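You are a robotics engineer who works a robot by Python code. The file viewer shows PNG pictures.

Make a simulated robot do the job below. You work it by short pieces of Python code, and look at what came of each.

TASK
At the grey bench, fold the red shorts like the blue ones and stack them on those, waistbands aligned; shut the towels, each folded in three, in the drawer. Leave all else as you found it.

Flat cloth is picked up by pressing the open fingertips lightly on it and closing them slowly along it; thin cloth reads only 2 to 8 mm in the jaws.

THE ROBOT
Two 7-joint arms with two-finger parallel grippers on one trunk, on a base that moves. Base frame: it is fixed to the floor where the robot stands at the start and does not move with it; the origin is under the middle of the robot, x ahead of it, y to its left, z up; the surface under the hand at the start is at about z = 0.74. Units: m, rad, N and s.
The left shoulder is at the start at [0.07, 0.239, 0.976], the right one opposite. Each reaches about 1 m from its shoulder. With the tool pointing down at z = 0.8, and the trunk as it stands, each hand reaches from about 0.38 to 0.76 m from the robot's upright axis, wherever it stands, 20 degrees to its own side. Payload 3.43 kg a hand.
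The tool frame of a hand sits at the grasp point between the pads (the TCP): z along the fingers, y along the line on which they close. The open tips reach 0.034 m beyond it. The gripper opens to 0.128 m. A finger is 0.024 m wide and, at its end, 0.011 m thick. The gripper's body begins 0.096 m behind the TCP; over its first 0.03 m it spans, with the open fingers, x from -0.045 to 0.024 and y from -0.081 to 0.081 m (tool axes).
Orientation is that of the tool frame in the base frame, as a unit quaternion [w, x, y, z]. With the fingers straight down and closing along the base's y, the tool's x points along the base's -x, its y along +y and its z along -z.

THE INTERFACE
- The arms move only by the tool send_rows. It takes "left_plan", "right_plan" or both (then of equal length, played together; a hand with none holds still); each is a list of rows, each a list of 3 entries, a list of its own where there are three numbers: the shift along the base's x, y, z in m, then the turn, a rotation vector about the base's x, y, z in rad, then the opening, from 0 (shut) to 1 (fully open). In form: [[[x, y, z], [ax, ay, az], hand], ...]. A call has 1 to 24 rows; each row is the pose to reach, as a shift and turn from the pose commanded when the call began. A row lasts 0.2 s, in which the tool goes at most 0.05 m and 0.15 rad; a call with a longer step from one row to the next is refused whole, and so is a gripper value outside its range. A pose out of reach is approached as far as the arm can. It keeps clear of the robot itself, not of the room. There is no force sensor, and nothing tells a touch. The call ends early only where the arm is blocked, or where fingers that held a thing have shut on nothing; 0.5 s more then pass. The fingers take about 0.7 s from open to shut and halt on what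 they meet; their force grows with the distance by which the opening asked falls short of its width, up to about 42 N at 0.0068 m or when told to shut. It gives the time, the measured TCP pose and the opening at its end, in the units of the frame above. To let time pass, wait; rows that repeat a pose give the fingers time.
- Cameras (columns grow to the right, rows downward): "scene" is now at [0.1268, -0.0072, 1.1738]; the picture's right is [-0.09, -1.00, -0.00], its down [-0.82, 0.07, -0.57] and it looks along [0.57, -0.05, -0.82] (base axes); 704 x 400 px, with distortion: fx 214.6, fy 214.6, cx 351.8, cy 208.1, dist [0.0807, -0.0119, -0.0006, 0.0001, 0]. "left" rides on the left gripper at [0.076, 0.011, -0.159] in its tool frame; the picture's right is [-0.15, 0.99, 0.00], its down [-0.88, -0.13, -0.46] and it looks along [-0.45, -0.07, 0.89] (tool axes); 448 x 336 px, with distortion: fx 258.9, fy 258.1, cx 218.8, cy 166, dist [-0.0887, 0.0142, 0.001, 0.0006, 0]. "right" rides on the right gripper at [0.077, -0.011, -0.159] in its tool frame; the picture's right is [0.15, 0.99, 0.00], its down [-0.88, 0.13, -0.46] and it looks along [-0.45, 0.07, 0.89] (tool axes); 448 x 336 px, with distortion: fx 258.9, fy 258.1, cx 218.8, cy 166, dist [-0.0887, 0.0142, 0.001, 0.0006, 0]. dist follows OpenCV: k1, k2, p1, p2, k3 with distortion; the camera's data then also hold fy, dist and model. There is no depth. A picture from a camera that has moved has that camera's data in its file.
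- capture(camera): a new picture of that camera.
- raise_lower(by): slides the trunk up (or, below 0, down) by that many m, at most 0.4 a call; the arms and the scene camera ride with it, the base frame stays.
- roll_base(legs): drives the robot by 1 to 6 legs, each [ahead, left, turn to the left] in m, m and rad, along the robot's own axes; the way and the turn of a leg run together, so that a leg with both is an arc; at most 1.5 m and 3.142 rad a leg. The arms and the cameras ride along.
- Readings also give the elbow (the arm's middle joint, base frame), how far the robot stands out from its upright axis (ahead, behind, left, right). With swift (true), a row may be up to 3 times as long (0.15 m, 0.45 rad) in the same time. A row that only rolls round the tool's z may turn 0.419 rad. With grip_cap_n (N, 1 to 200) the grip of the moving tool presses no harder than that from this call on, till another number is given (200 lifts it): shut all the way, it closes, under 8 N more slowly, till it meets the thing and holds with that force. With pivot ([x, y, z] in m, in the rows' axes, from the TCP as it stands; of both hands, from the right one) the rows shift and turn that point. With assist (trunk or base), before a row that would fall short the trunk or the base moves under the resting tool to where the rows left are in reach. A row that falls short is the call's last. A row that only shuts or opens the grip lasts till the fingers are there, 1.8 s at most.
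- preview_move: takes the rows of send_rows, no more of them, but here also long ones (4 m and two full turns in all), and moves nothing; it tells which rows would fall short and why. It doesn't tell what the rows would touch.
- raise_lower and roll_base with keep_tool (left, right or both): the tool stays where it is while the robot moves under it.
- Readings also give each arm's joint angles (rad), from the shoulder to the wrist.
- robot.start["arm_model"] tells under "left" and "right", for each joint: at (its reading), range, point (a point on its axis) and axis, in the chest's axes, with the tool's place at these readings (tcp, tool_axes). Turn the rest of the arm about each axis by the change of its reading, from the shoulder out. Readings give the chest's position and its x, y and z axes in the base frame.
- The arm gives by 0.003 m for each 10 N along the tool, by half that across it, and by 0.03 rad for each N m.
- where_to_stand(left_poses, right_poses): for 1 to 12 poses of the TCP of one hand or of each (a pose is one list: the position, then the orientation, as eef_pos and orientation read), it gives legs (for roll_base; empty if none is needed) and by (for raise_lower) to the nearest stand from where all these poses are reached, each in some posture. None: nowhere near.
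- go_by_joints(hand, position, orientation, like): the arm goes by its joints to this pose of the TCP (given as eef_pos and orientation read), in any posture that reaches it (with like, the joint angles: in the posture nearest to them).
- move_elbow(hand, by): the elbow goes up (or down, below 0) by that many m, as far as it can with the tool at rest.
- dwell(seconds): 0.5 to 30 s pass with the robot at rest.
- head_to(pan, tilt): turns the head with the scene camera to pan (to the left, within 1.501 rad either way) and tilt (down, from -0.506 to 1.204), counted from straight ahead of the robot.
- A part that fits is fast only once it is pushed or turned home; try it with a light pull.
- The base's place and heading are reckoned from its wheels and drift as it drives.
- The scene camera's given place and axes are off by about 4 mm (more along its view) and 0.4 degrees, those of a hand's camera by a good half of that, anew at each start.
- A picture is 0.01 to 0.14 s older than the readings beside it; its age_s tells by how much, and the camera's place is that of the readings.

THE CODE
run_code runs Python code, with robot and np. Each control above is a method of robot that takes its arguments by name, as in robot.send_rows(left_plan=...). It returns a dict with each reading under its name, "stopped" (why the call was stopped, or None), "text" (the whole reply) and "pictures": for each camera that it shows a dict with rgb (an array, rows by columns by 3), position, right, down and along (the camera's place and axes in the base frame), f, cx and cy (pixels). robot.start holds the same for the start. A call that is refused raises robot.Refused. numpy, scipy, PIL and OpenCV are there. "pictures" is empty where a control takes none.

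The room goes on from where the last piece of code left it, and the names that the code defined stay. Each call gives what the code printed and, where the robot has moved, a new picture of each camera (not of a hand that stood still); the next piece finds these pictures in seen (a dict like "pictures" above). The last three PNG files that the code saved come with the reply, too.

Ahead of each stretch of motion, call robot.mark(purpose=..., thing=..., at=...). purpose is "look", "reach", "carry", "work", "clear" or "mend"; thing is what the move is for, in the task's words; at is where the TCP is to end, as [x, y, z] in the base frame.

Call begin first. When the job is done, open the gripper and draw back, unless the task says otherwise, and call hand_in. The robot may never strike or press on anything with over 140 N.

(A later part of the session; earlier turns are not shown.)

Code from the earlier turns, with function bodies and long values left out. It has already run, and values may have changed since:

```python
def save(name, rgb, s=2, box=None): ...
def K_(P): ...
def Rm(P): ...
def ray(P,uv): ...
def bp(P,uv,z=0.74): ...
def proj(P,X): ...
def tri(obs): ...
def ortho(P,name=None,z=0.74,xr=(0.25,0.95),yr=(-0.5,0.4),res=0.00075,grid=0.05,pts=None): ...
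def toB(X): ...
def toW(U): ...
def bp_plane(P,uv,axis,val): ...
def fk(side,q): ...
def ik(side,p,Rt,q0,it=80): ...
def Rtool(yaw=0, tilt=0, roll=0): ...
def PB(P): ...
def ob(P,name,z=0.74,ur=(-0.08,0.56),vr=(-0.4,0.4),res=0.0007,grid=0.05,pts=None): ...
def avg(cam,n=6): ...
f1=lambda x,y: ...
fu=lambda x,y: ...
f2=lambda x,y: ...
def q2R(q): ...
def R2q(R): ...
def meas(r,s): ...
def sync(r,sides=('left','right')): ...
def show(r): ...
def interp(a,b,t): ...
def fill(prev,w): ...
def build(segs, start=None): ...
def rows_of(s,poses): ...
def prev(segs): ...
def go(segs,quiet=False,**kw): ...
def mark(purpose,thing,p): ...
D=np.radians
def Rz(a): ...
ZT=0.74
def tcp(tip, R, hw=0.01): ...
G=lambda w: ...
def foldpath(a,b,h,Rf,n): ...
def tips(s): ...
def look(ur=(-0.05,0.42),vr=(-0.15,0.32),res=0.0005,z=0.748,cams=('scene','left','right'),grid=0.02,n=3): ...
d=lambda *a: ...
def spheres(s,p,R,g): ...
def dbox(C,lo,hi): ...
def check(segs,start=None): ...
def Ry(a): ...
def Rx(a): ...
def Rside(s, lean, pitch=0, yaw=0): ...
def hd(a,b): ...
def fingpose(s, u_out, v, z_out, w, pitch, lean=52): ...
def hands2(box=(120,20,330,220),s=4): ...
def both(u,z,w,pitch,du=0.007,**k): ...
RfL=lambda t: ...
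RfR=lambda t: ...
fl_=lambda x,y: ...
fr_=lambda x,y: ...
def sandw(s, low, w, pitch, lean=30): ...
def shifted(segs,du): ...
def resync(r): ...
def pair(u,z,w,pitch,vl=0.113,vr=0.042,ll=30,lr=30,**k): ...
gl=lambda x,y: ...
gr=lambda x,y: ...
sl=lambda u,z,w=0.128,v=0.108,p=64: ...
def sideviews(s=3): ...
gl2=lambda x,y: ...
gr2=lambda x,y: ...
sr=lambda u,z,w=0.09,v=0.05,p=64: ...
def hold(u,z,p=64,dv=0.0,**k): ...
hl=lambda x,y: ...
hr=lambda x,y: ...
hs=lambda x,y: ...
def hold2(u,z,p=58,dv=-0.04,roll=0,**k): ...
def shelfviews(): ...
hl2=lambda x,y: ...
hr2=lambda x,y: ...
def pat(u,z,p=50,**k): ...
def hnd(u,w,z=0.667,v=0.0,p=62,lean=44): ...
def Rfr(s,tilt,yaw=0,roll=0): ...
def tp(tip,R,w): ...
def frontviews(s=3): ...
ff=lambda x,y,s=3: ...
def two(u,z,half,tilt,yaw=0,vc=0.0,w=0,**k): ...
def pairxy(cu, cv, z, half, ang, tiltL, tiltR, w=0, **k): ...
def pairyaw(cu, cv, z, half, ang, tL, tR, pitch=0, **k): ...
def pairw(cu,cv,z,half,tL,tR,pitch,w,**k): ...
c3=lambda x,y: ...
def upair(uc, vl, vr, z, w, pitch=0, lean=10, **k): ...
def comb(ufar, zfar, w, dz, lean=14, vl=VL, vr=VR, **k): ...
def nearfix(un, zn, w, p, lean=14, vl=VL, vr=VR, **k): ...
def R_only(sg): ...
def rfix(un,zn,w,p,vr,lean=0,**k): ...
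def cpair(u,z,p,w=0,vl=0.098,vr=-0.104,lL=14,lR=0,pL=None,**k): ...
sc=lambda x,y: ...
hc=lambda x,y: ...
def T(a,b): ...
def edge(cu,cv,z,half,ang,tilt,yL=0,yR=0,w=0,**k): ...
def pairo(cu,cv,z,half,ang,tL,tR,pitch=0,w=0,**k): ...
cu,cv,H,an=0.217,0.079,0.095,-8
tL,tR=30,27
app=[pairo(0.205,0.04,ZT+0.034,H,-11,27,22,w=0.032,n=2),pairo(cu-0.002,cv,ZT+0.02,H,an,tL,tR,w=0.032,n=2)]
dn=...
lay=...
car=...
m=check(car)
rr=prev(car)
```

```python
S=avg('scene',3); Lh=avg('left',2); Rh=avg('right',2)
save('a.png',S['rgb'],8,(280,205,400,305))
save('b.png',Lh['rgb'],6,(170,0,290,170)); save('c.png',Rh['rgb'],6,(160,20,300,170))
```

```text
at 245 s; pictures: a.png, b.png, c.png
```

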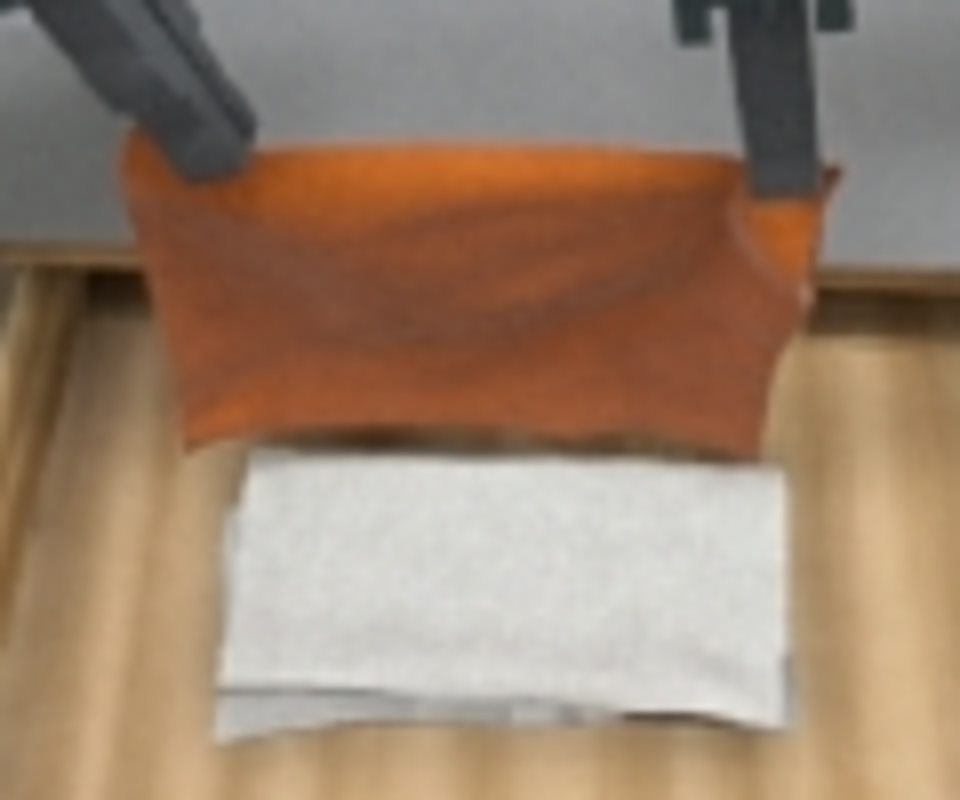

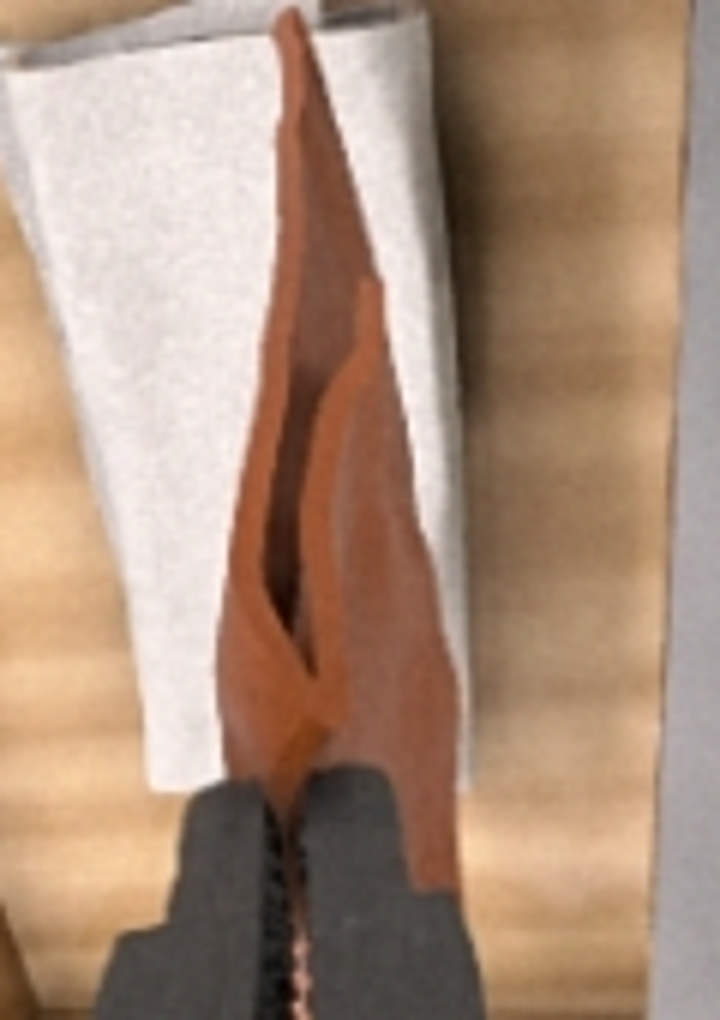

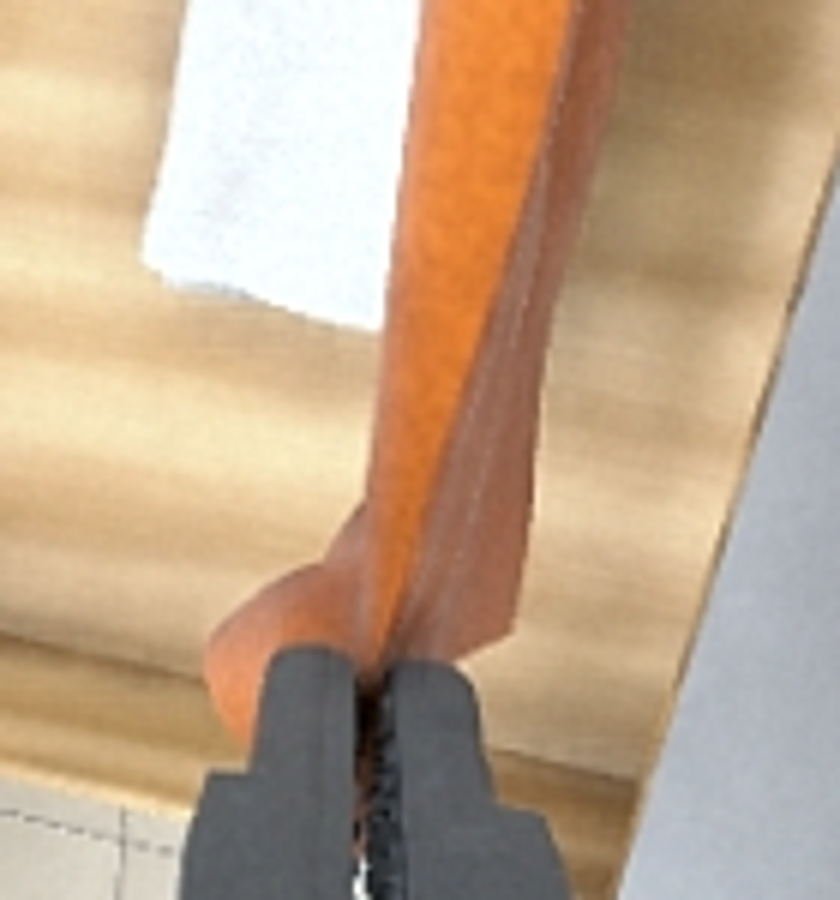

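```python
px=lambda x,y,s,o:(x/s+o[0]-.5,y/s+o[1]-.5)
X,e=tri([(S,px(187,450,8,(280,205))),(Lh,px(290,10,6,(170,0)))]); print('hem L',toB(X).round(3),e)
print('hem R', bp_plane(S,px(757,460,8,(280,205)),0,-0.072).round(3))
print('A L', bp_plane(Lh,px(370,282,6,(170,0)),1,0.145).round(3), bp_plane(Lh,px(370,282,6,(170,0)),1,0.15).round(3))
print('A R', bp_plane(Rh,px(512,632,6,(160,20)),1,-0.10).round(3), bp_plane(Rh,px(512,632,6,(160,20)),1,-0.095).round(3))
print(tips('left'),tips('right'))
```

```text
hem L [-0.08   0.158  0.713] [array([ 0.3, -0.2]), array([-0.7, -0.7])]
hem R [-0.072 -0.088  0.696]
A L [-0.053  0.145  0.828] [-0.052  0.15   0.84 ]
A R [-0.043 -0.1    0.847] [-0.043 -0.095  0.857]
[array([-0.0594,  0.1056,  0.9184]), array([-0.0594,  0.1056,  0.9184])] [array([-0.0597, -0.0849,  0.9165]), array([-0.0597, -0.0849,  0.9165])]
at 245 s; pictures: none, as the robot has not moved
```

```python
cv=0.008
P_=lambda u,z,p,**k: pairo(u,cv,z,H,-90,20,9,p,**k)
lay1=[P_(-0.050,0.885,-10,n=2),P_(-0.052,0.864,-10,n=1),P_(-0.090,0.845,-10,n=2),P_(-0.182,0.762,-10,n=6)]
lay2=[P_(-0.168,0.747,-11,n=1),P_(-0.12,0.705,-14,n=3),P_(-0.072,0.671,-16,n=4)]
m=check(lay1+lay2); rr=prev(lay1+lay2)
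if 'every row' in rr['text'] and m>0:
    mark('work','orange towel',lay1[-1]['L'][0]); r=go(lay1)
    S=avg('scene',3); Lh=avg('left',2); Rh=avg('right',2)
    ob(S,'a.png',z=0.655,ur=(-0.26,0.02),vr=(-0.16,0.2),res=0.0004,grid=0.02)
    ob(Lh,'b.png',z=0.655,ur=(-0.24,0.0),vr=(-0.14,0.22),res=0.0004,grid=0.02)
    save('c.png',Rh['rgb'],2.5)
```

```text
{'r-bench': (0.025, 18, 19), 'l-bench': (0.025, 18, 19)}
19 rows: every row is in reach
left p [-0.1752  0.1054  0.7974] err [0.7 0.1 0.6] rot 0.008 w 0.0035 elb [-0.21  0.52  1.  ]
right p [-0.1766 -0.0918  0.7975] err [-0.7 -0.3  0.9] rot 0.001 w 0.0033 elb [-0.   -0.34  1.15]
t 248.4 stopped None
at 248 s; pictures: scene, right, left, a.png, b.png, c.png
```

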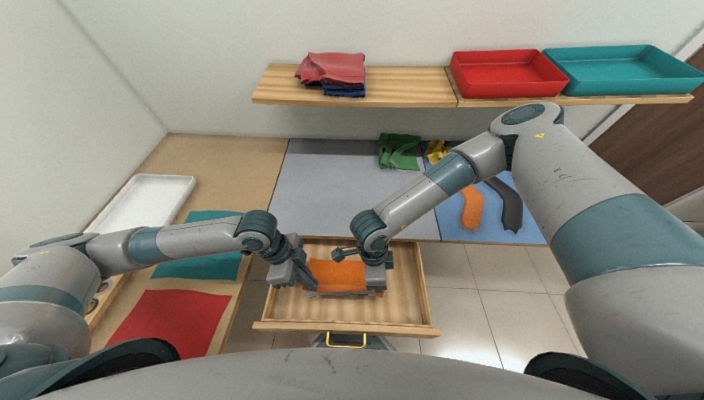

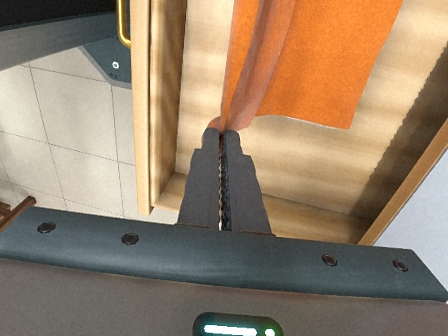

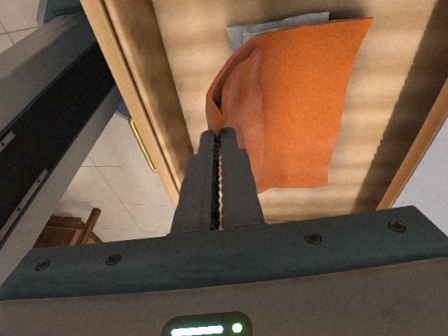

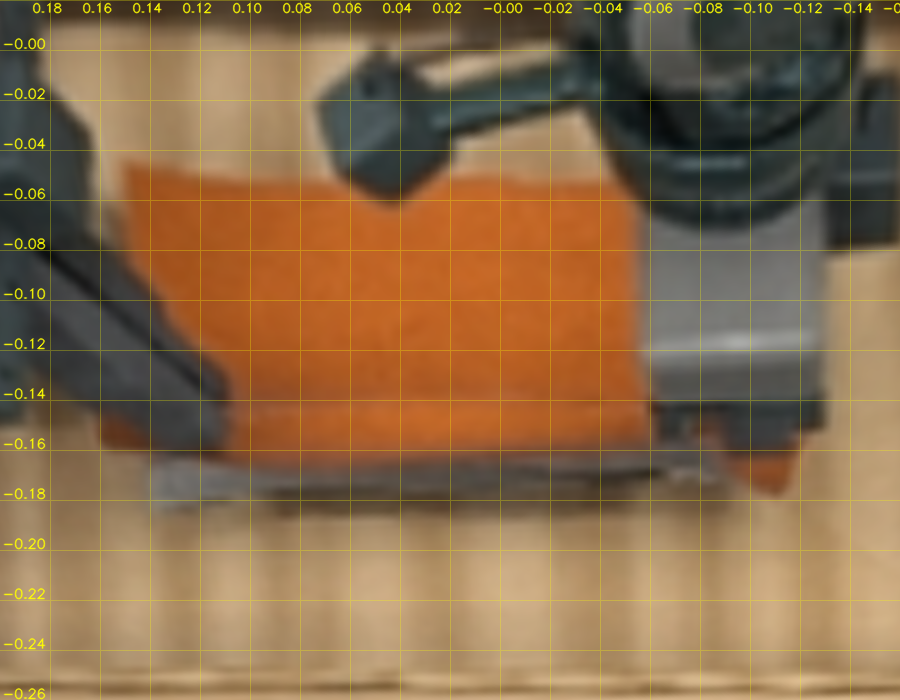

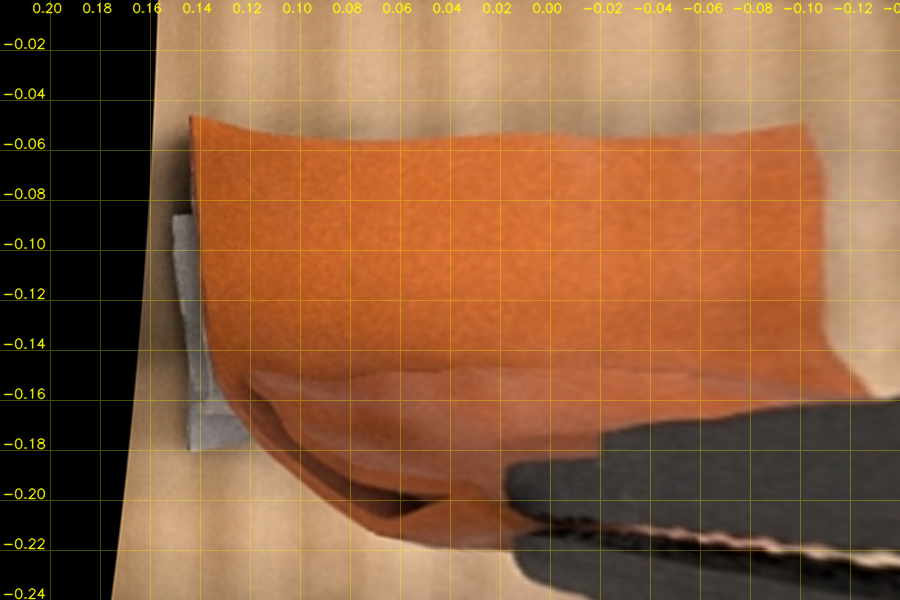

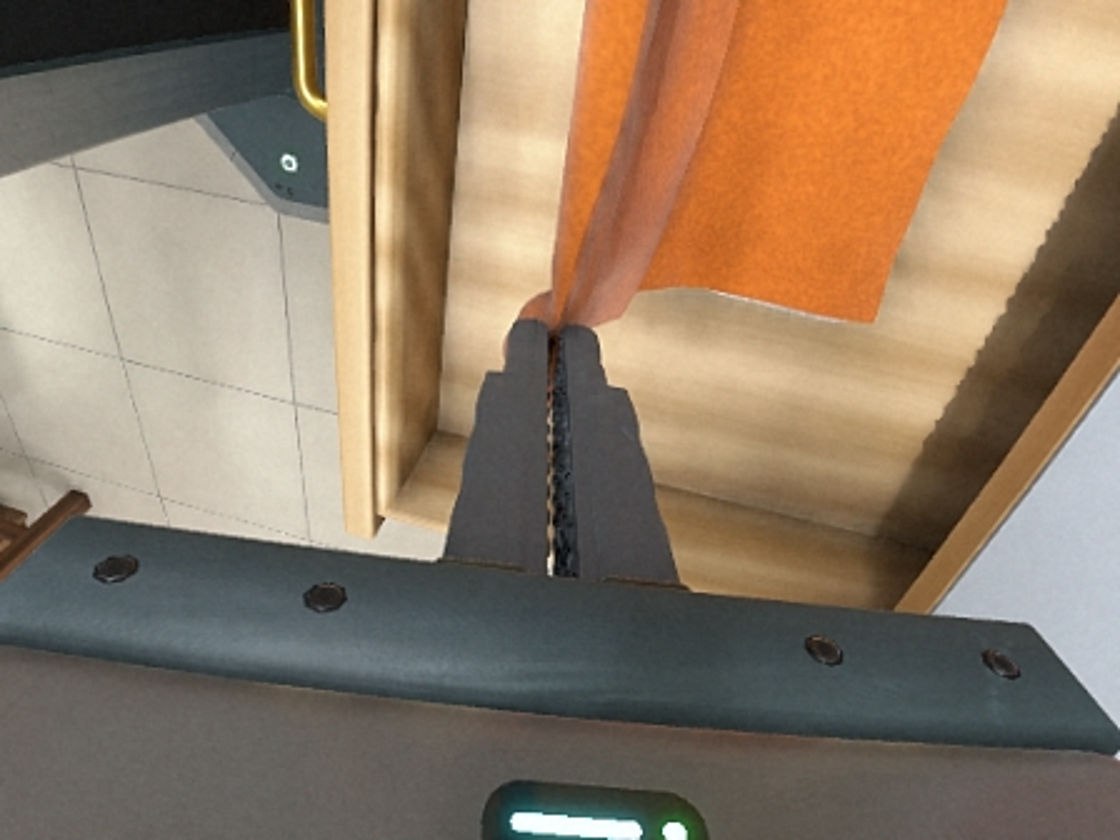

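```python
lay2=[P_(-0.160,0.752,-15,n=1),P_(-0.132,0.728,-18,n=2),P_(-0.064,0.671,-17,n=5)]
m=check(lay2); rr=prev(lay2)
if 'every row' in rr['text'] and m>0.01:
    mark('work','orange towel',lay2[-1]['L'][0]); r=go(lay2)
    S=avg('scene',3); Lh=avg('left',2); Rh=avg('right',2)
    ob(S,'a.png',z=0.665,ur=(-0.26,0.02),vr=(-0.16,0.2),res=0.0004,grid=0.02)
    save('b.png',Lh['rgb'],2.5)
    save('c.png',Rh['rgb'],2.5)
```

```text
{'r-bench': (0.016, 7, 19), 'l-bench': (0.016, 7, 19)}
8 rows: every row is in reach
left p [-0.0535  0.1057  0.7051] err [0.1 0.5 0.3] rot 0.002 w 0.0033 elb [-0.17  0.47  0.98]
right p [-0.0547 -0.092   0.7049] err [-1.  -0.5  0.3] rot 0.004 w 0.0033 elb [-0.01 -0.34  1.11]
t 250.5 stopped None
at 250 s; pictures: scene, right, left, a.png, b.png, c.png
```

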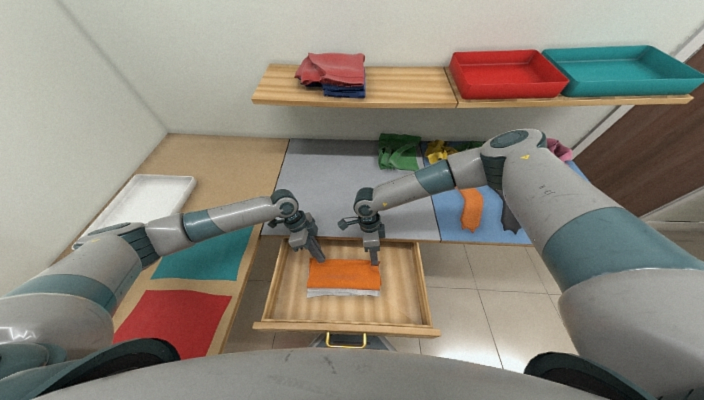

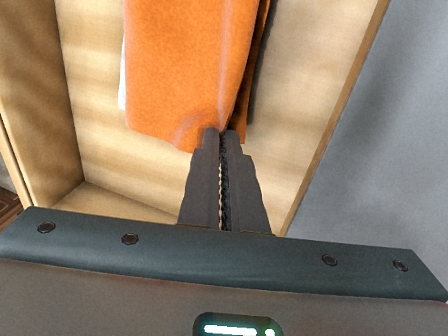

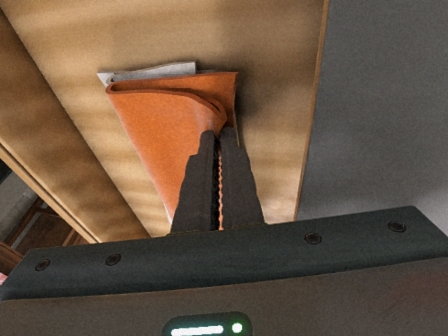

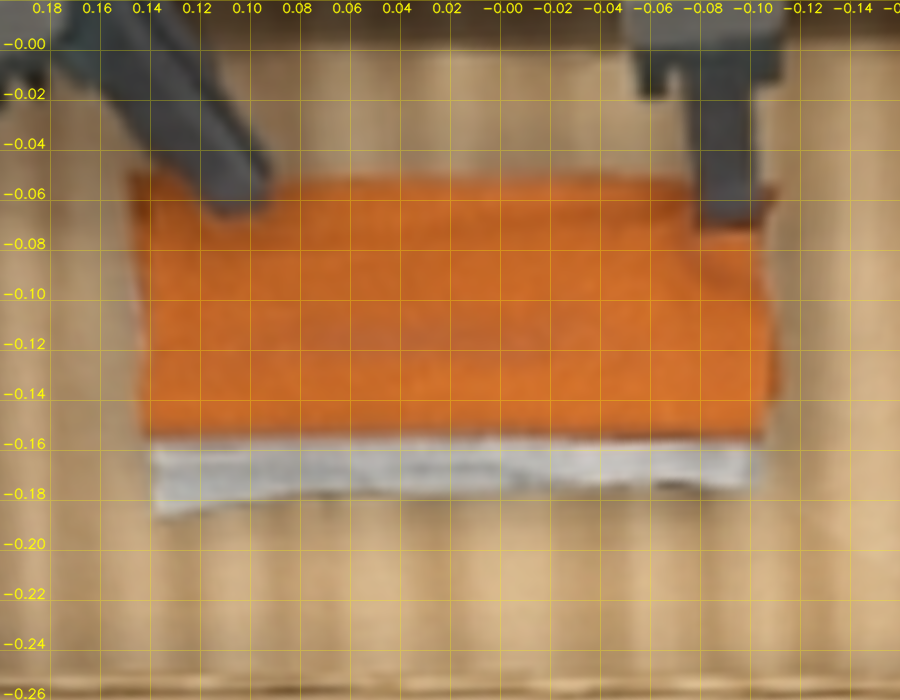

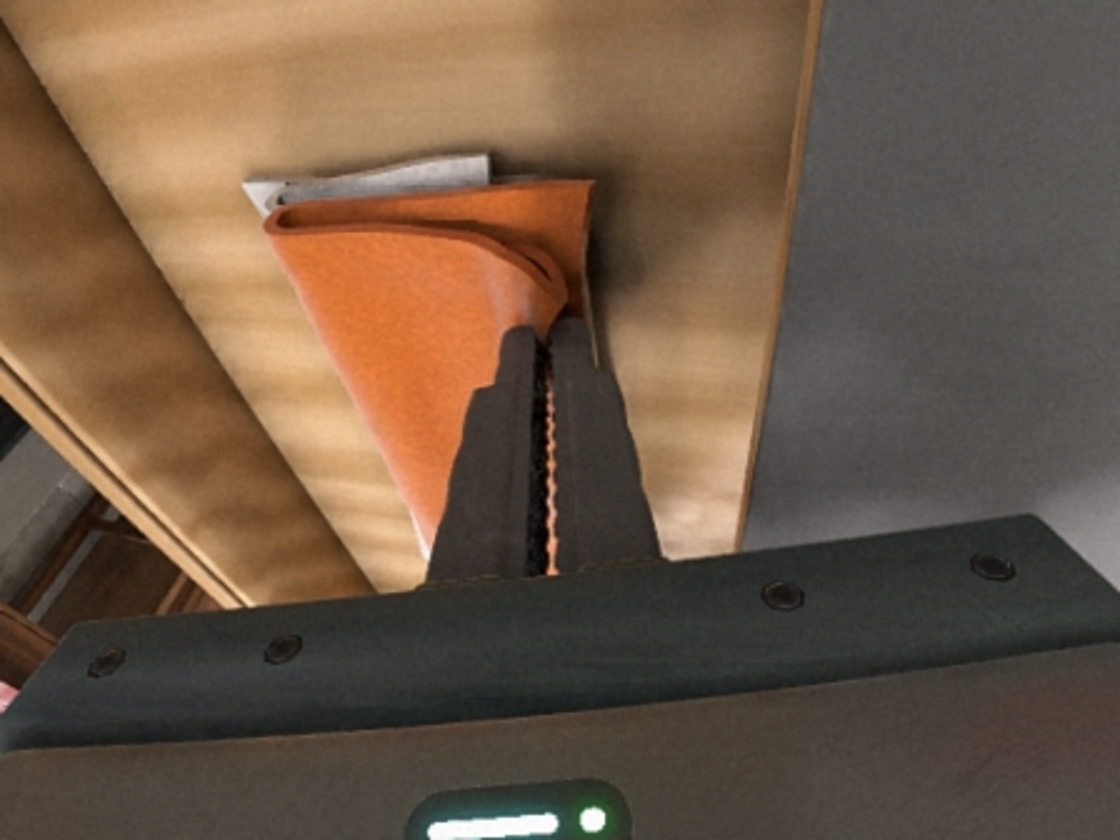

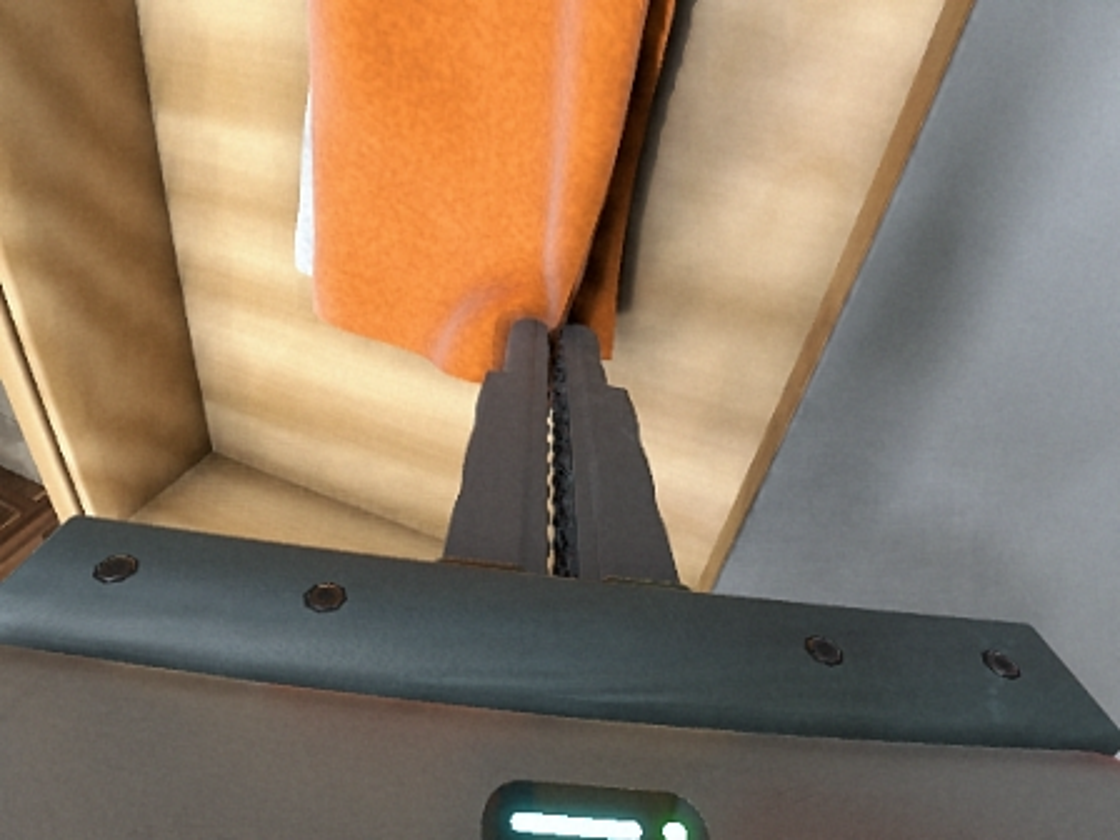

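```python
RLf=Rfr('left',45,20); RRf=Rfr('right',42,15)
cR=d(0.357,-0.272,ZT+0.0012); cL=d(0.348,-0.135,ZT+0.002)
rel=[P_(-0.060,0.673,-12,w=0.018,n=2),P_(-0.063,0.71,-9,w=0.018,n=1),P_(-0.055,0.785,-3,w=0.026,n=2)]
trav=[dict(L=tp((0.09,0.04,0.83),Rz(D(-58))@Rtool(0,D(30)),0.032),R=tp((0.09,-0.17,0.83),Rz(D(-42))@Rtool(0,D(22)),0.032)),
      dict(L=tp((0.27,-0.10,0.80),RLf,0.032),R=tp((0.28,-0.275,0.80),RRf,0.032)),
      dict(L=tp(cL+d(-0.03,0.012,0.03),RLf,0.032),R=tp(cR+d(-0.012,0,0.026),RRf,0.032),n=3)]
m1=check(rel); m=check(rel+trav); rr=prev(rel+trav)
if 'every row' in rr['text'] and m>0.005:
    mark('clear','orange towel',rel[-1]['R'][0]); r=go(rel,quiet=True)
    mark('reach','green towel',trav[-1]['R'][0]); r=go(trav)
    Lh,Rh=frontviews()
    S=avg('scene',4); ob(S,'c.png',z=0.665,ur=(-0.26,0.02),vr=(-0.16,0.2),res=0.0004,grid=0.02)
```

```text
{'r-bench': (0.012, 1, 19), 'l-bench': (0.011, 1, 19)}
{'r-bench': (0.012, 1, 19), 'l-bench': (0.011, 1, 19), 'hands': (0.039, 22)}
23 rows: every row is in reach
left p [ 0.3024 -0.1172  0.8025] err [ 0.4 -0.  -0.6] rot 0.002 w 0.0323 elb [-0.07  0.2   0.97]
right p [ 0.3303 -0.2766  0.799 ] err [ 0.1 -0.6 -0.2] rot 0.004 w 0.0323 elb [-0.05 -0.48  1.18]
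t 257.0 stopped None
at 257 s; pictures: scene, right, left, a.png, b.png, c.png
```

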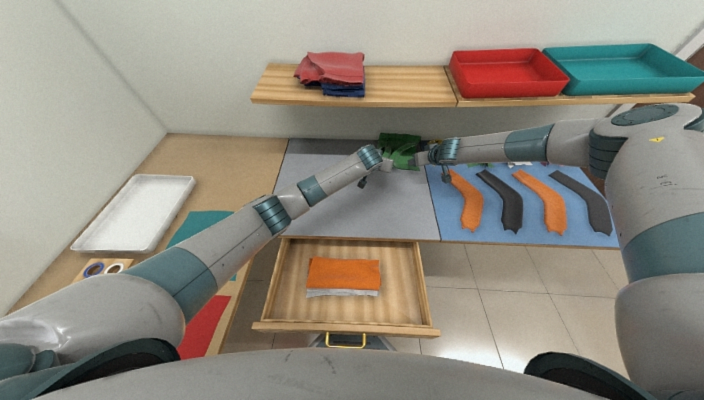

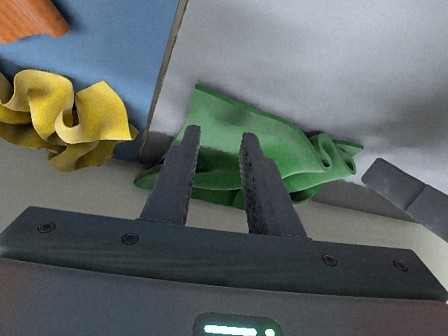

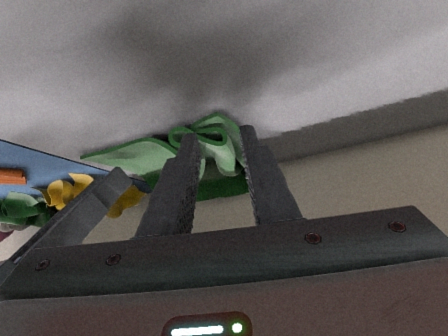

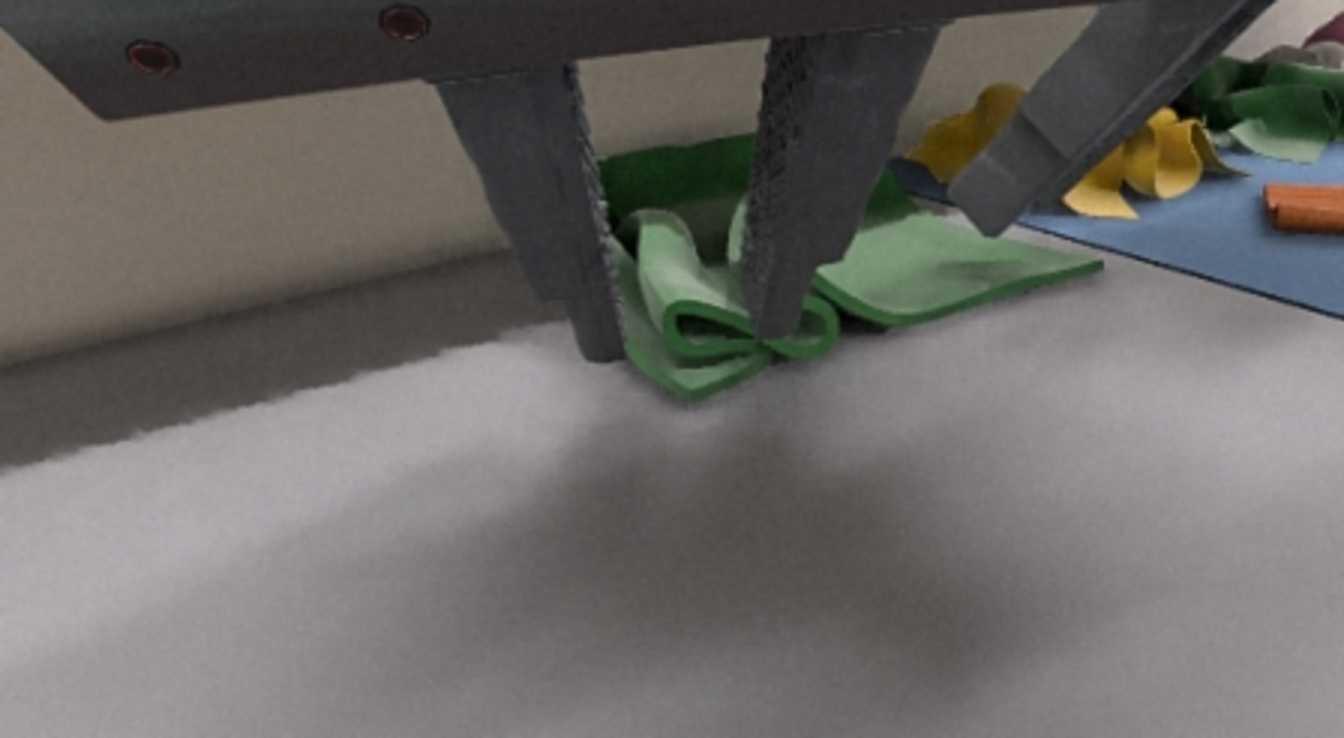

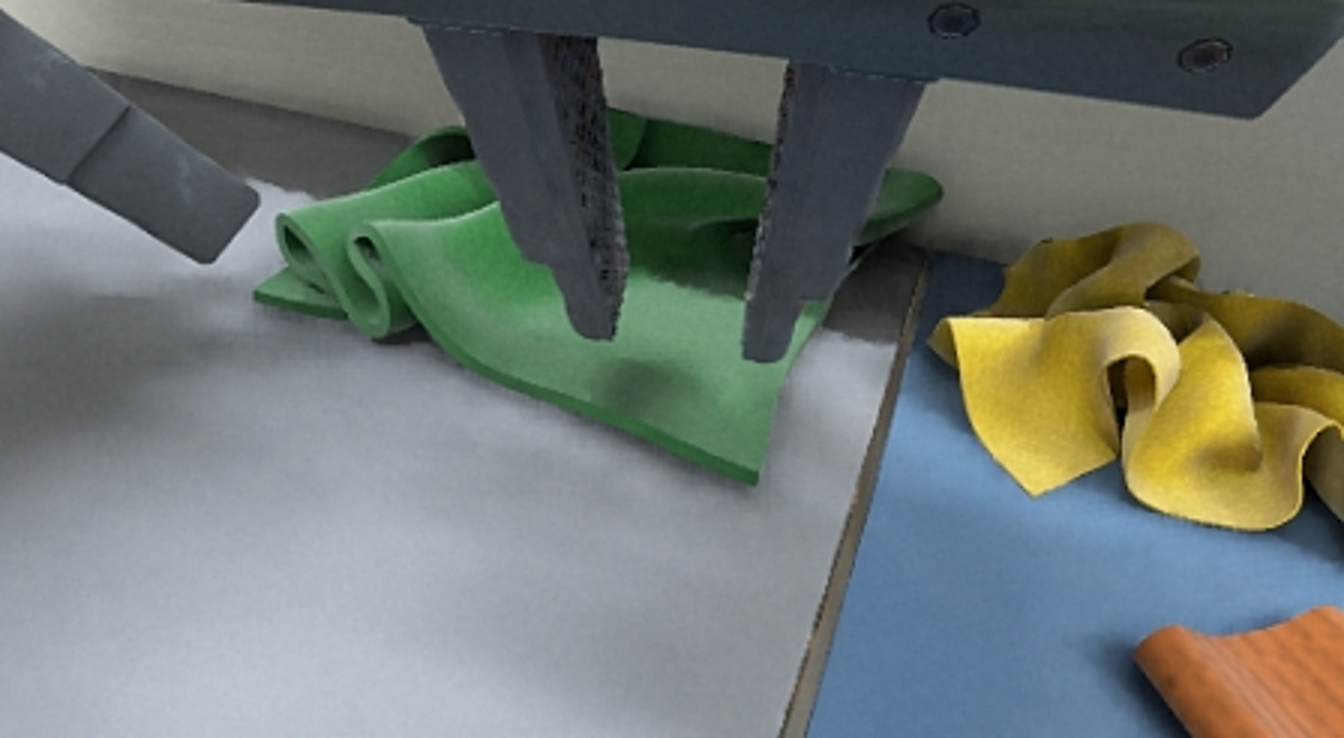

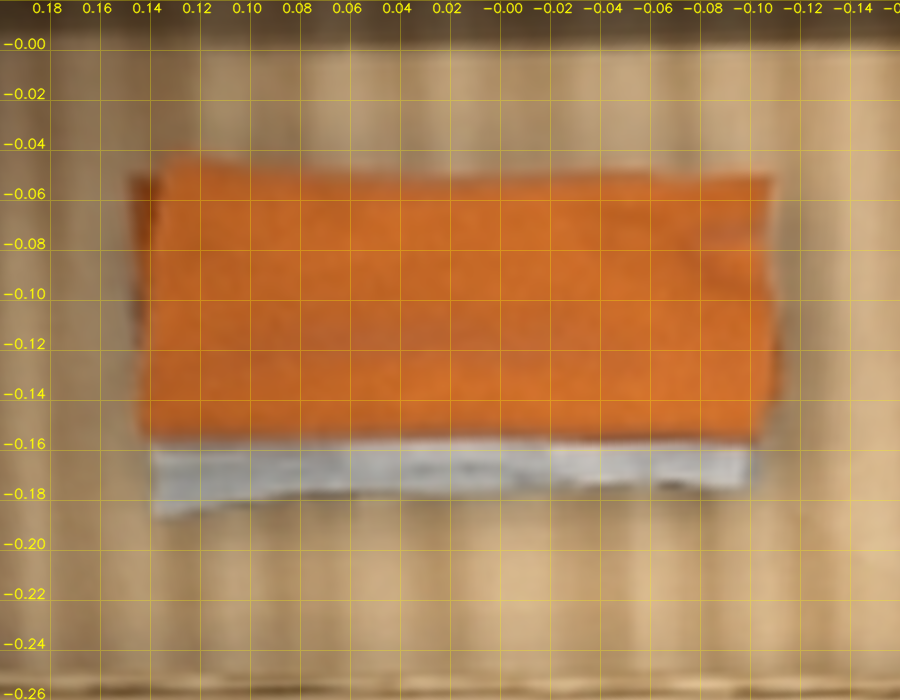

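```python
print('right corner',T((1103,265),(756,478)), bp_plane(Rh,ff(756,486),2,0.7405), bp_plane(Rh,ff(783,375),2,0.744),bp_plane(Rh,ff(500,384),2,0.7405))
print('left corner',T((692,396),(253,296)), bp_plane(Lh,ff(692,403),2,0.7405), bp_plane(Lh,ff(765,368),2,0.7405), bp_plane(Lh,ff(630,360),2,0.745))
print('loop1 left',T((668,322),(280,228)))
print('loop2',T((825,345),(378,333)))
save('a.png',Rh['rgb'][::-1,::-1],10,(70,140,170,220)); save('b.png',Lh['rgb'][::-1,::-1],10,(195,150,305,235))
ob(S,'c.png',z=0.745,ur=(0.25,0.56),vr=(-0.36,-0.05),res=0.0004,grid=0.02)
```

```text
right corner (array([ 0.3303, -0.3014,  0.7451]), [array([0., 0.]), array([ 0. , -0.1])]) [ 0.3332 -0.3012  0.7405] [ 0.3839 -0.2944  0.744 ] [ 0.3411 -0.2205  0.7405]
left corner (array([ 0.3362, -0.128 ,  0.7464]), [array([-0.1, -0.3]), array([-0.1,  0.3])]) [ 0.3426 -0.1303  0.7405] [ 0.3482 -0.1598  0.7405] [ 0.373  -0.1226  0.745 ]
loop1 left (array([ 0.3492, -0.1284,  0.766 ]), [array([-0., -0.]), array([-0.,  0.])])
loop2 (array([ 0.3392, -0.1777,  0.7463]), [array([-0.2, -0.5]), array([-0.2,  0.5])])
at 257 s; pictures: a.png, b.png, c.png
```

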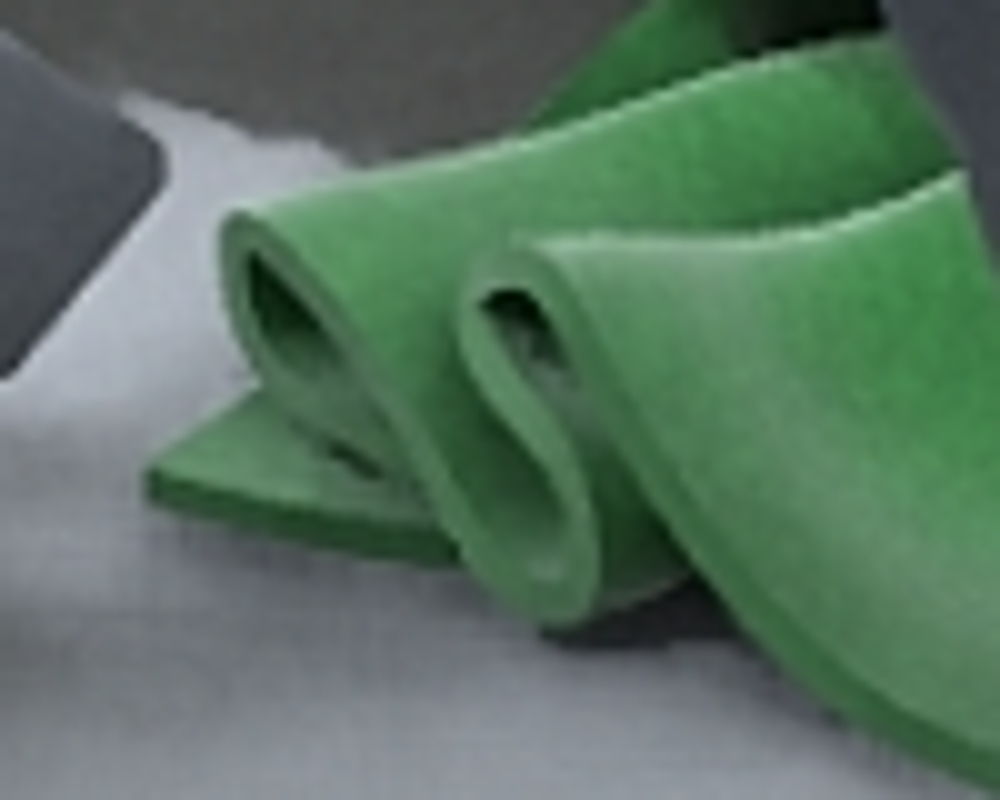

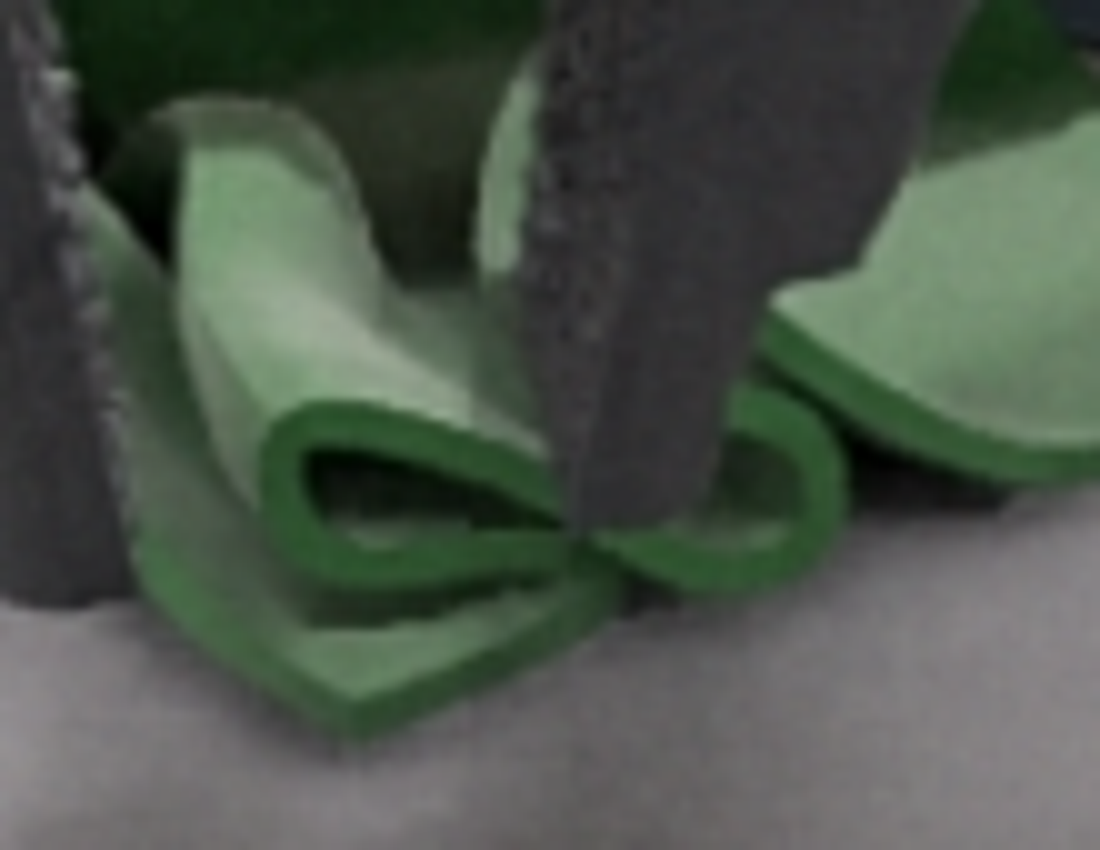

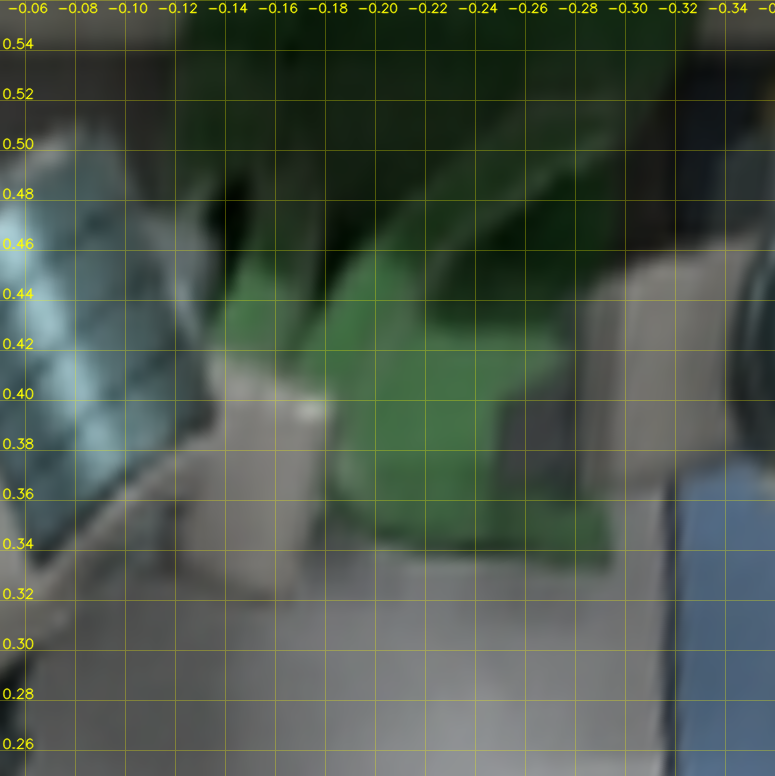

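```python
cR=d(0.356,-0.2745,ZT+0.0012); cL=d(0.350,-0.133,ZT+0.0018)
segs=[dict(R=tp(cR+d(-0.002,0,0.008),RRf,0.032),L=tp(cL+d(-0.018,0.005,0.009),RLf,0.0),n=3),
      dict(R=tp(cR,RRf,0.032),L=tp(cL+d(-0.001,0,0.006),RLf,0.0),n=2),
      dict(R=tp(cR+d(0.002,0.008,0),RRf,0.006),L=tp(cL,RLf,0.0),n=4),dict(R=(None,None,0))]
drag=[dict(R=tp(cR+d(-0.035,0.012,0.008),RRf,0),L=tp(cL+d(-0.04,0.128,0),RLf,0.0),n=7)]
m=check(segs+drag); rr=prev(segs+drag)
if 'every row' in rr['text'] and m>0:
    mark('reach','green towel',segs[-2]['R'][0]); r=go(segs)
    if r['right_width']>0.002:
        mark('work','green towel',drag[-1]['L'][0]); r=go(drag)
    Lh,Rh=frontviews()
```

```text
{'r-bench': (0.035, 4, 17), 'l-bench': (0.034, 8, 17), 'hands': (0.017, 8)}
17 rows: every row is in reach
left p [ 0.3345 -0.1278  0.775 ] err [ 0.4 -0.6  2.1] rot 0.005 w 0.0 elb [-0.07  0.16  0.98]
right p [ 0.3432 -0.2721  0.7766] err [-0.  -1.6  3.4] rot 0.006 w 0.0037 elb [-0.04 -0.46  1.16]
t 259.9 stopped None
left p [ 0.2952 -0.0009  0.7751] err [ 1.1 -1.7  2.2] rot 0.005 w 0.0 elb [-0.1   0.3   0.95]
right p [ 0.3062 -0.2672  0.7815] err [-0.  -0.8  0.3] rot 0.009 w 0.0035 elb [-0.06 -0.49  1.16]
t 261.8 stopped None
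at 262 s; pictures: scene, right, left, a.png, b.png
```

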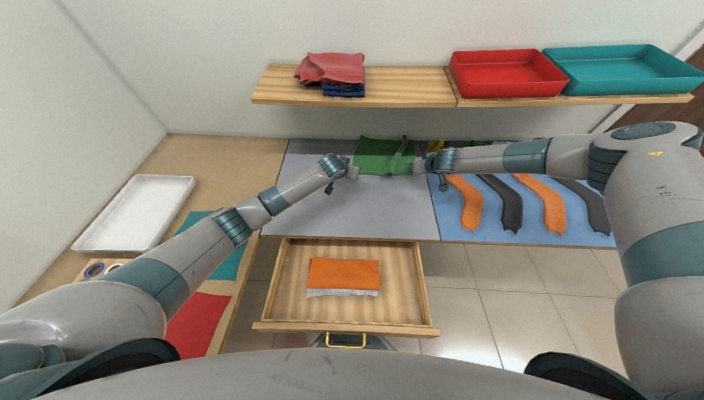

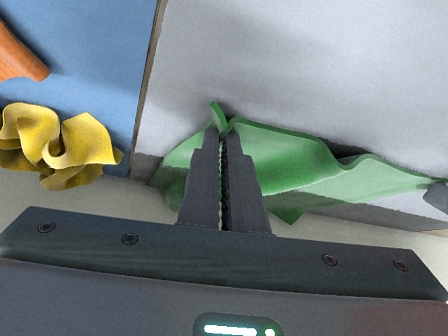

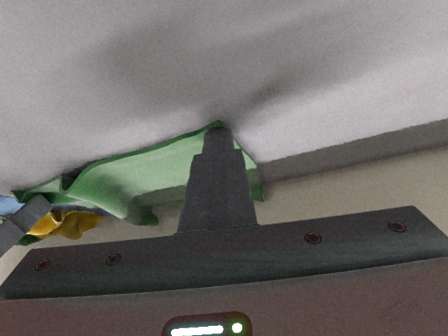

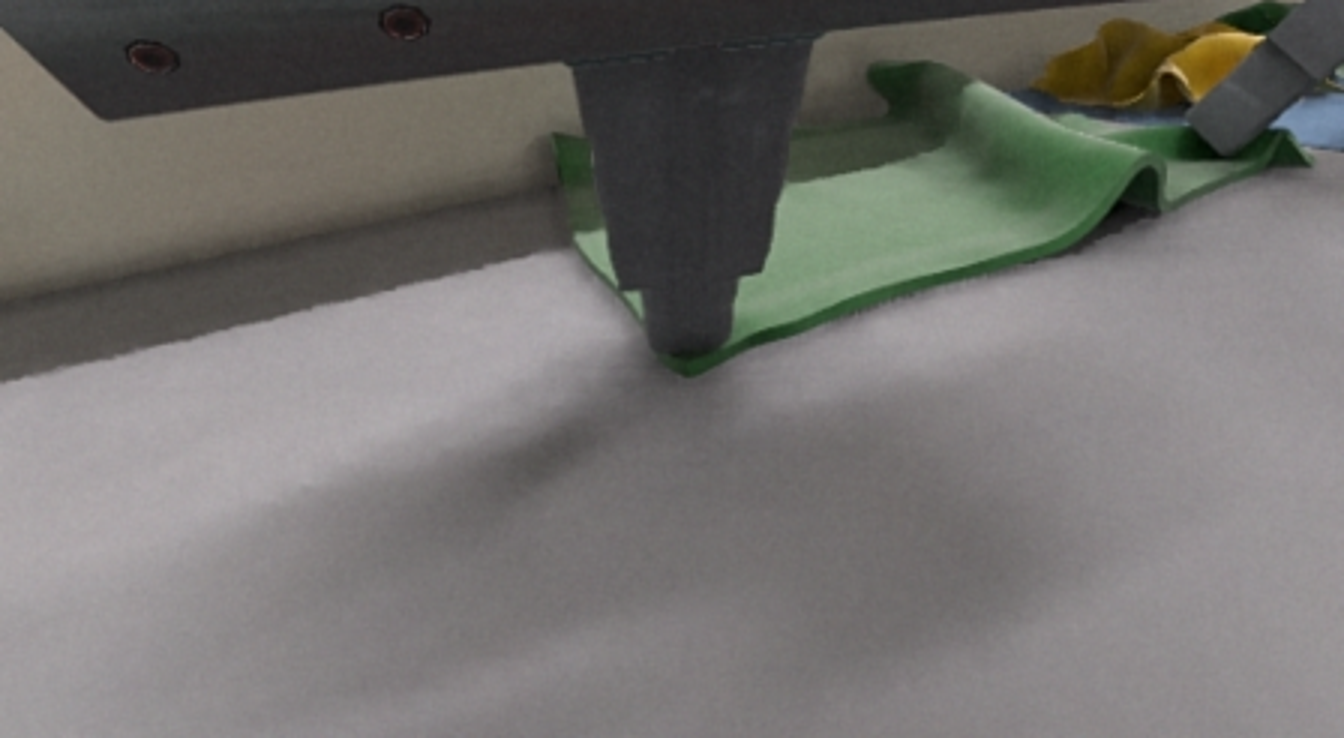

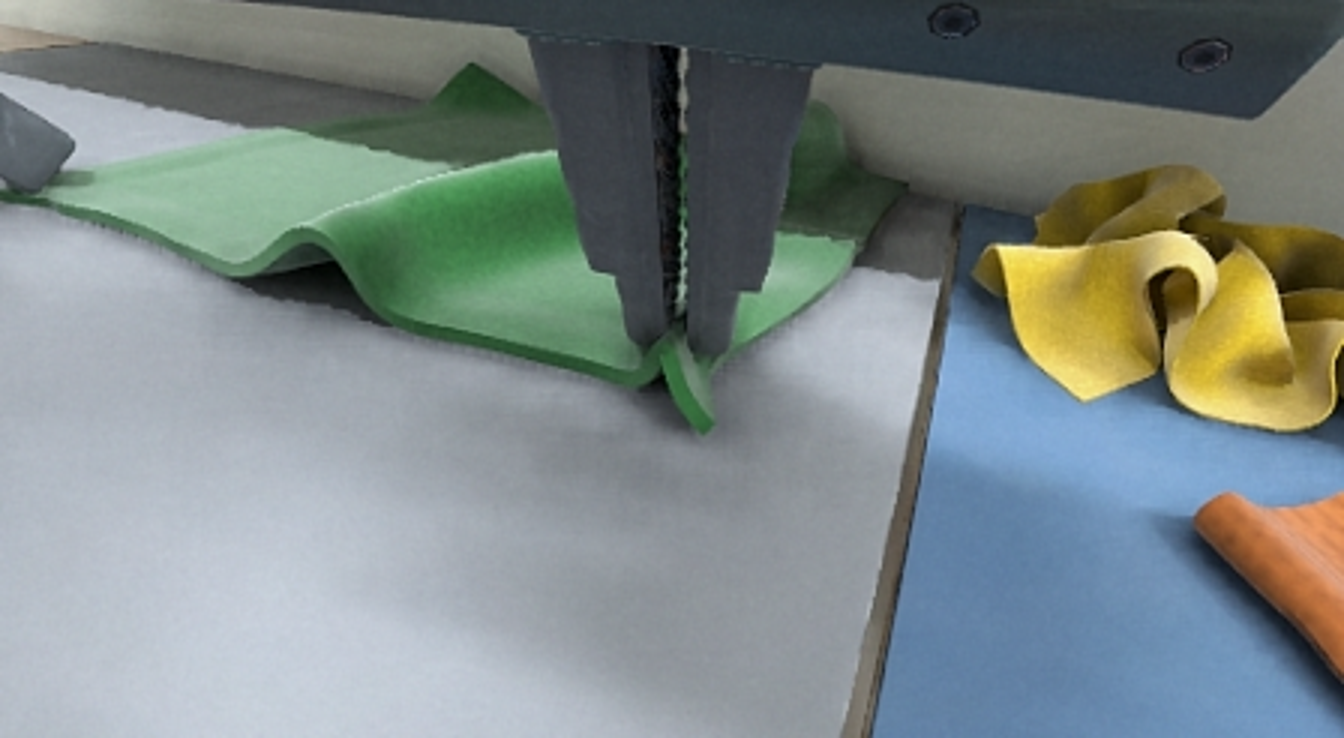

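```python
zL=ZT+0.0018
drag=[dict(L=tp((0.235,0.068,zL),Rfr('left',45,25),0),R=tp((0.220,-0.203,ZT+0.010),Rfr('right',38,9),0),n=4),
      dict(L=tp((0.094,0.145,zL),Rfr('left',45,33),0),R=tp((0.049,-0.125,ZT+0.009),Rfr('right',32,2),0),n=6)]
m=check(drag); rr=prev(drag)
if 'every row' in rr['text'] and m>0:
    mark('work','green towel',drag[-1]['L'][0]); r=go(drag)
    Lh,Rh=frontviews(); S=avg('scene',4); ob(S,'c.png',z=0.745,ur=(-0.04,0.42),vr=(-0.28,0.24),res=0.0005,grid=0.02)
```

```text
{'r-bench': (0.044, 0, 17), 'l-bench': (0.034, 0, 17)}
10 rows: every row is in reach
left p [0.0813 0.1548 0.7751] err [1.5 0.5 2.2] rot 0.009 w 0.0 elb [-0.25  0.52  0.97]
right p [ 0.0394 -0.1254  0.7837] err [-0.1 -0.   0.6] rot 0.006 w 0.0035 elb [-0.05 -0.45  1.1 ]
t 265.3 stopped None
at 265 s; pictures: scene, right, left, a.png, b.png, c.png
```

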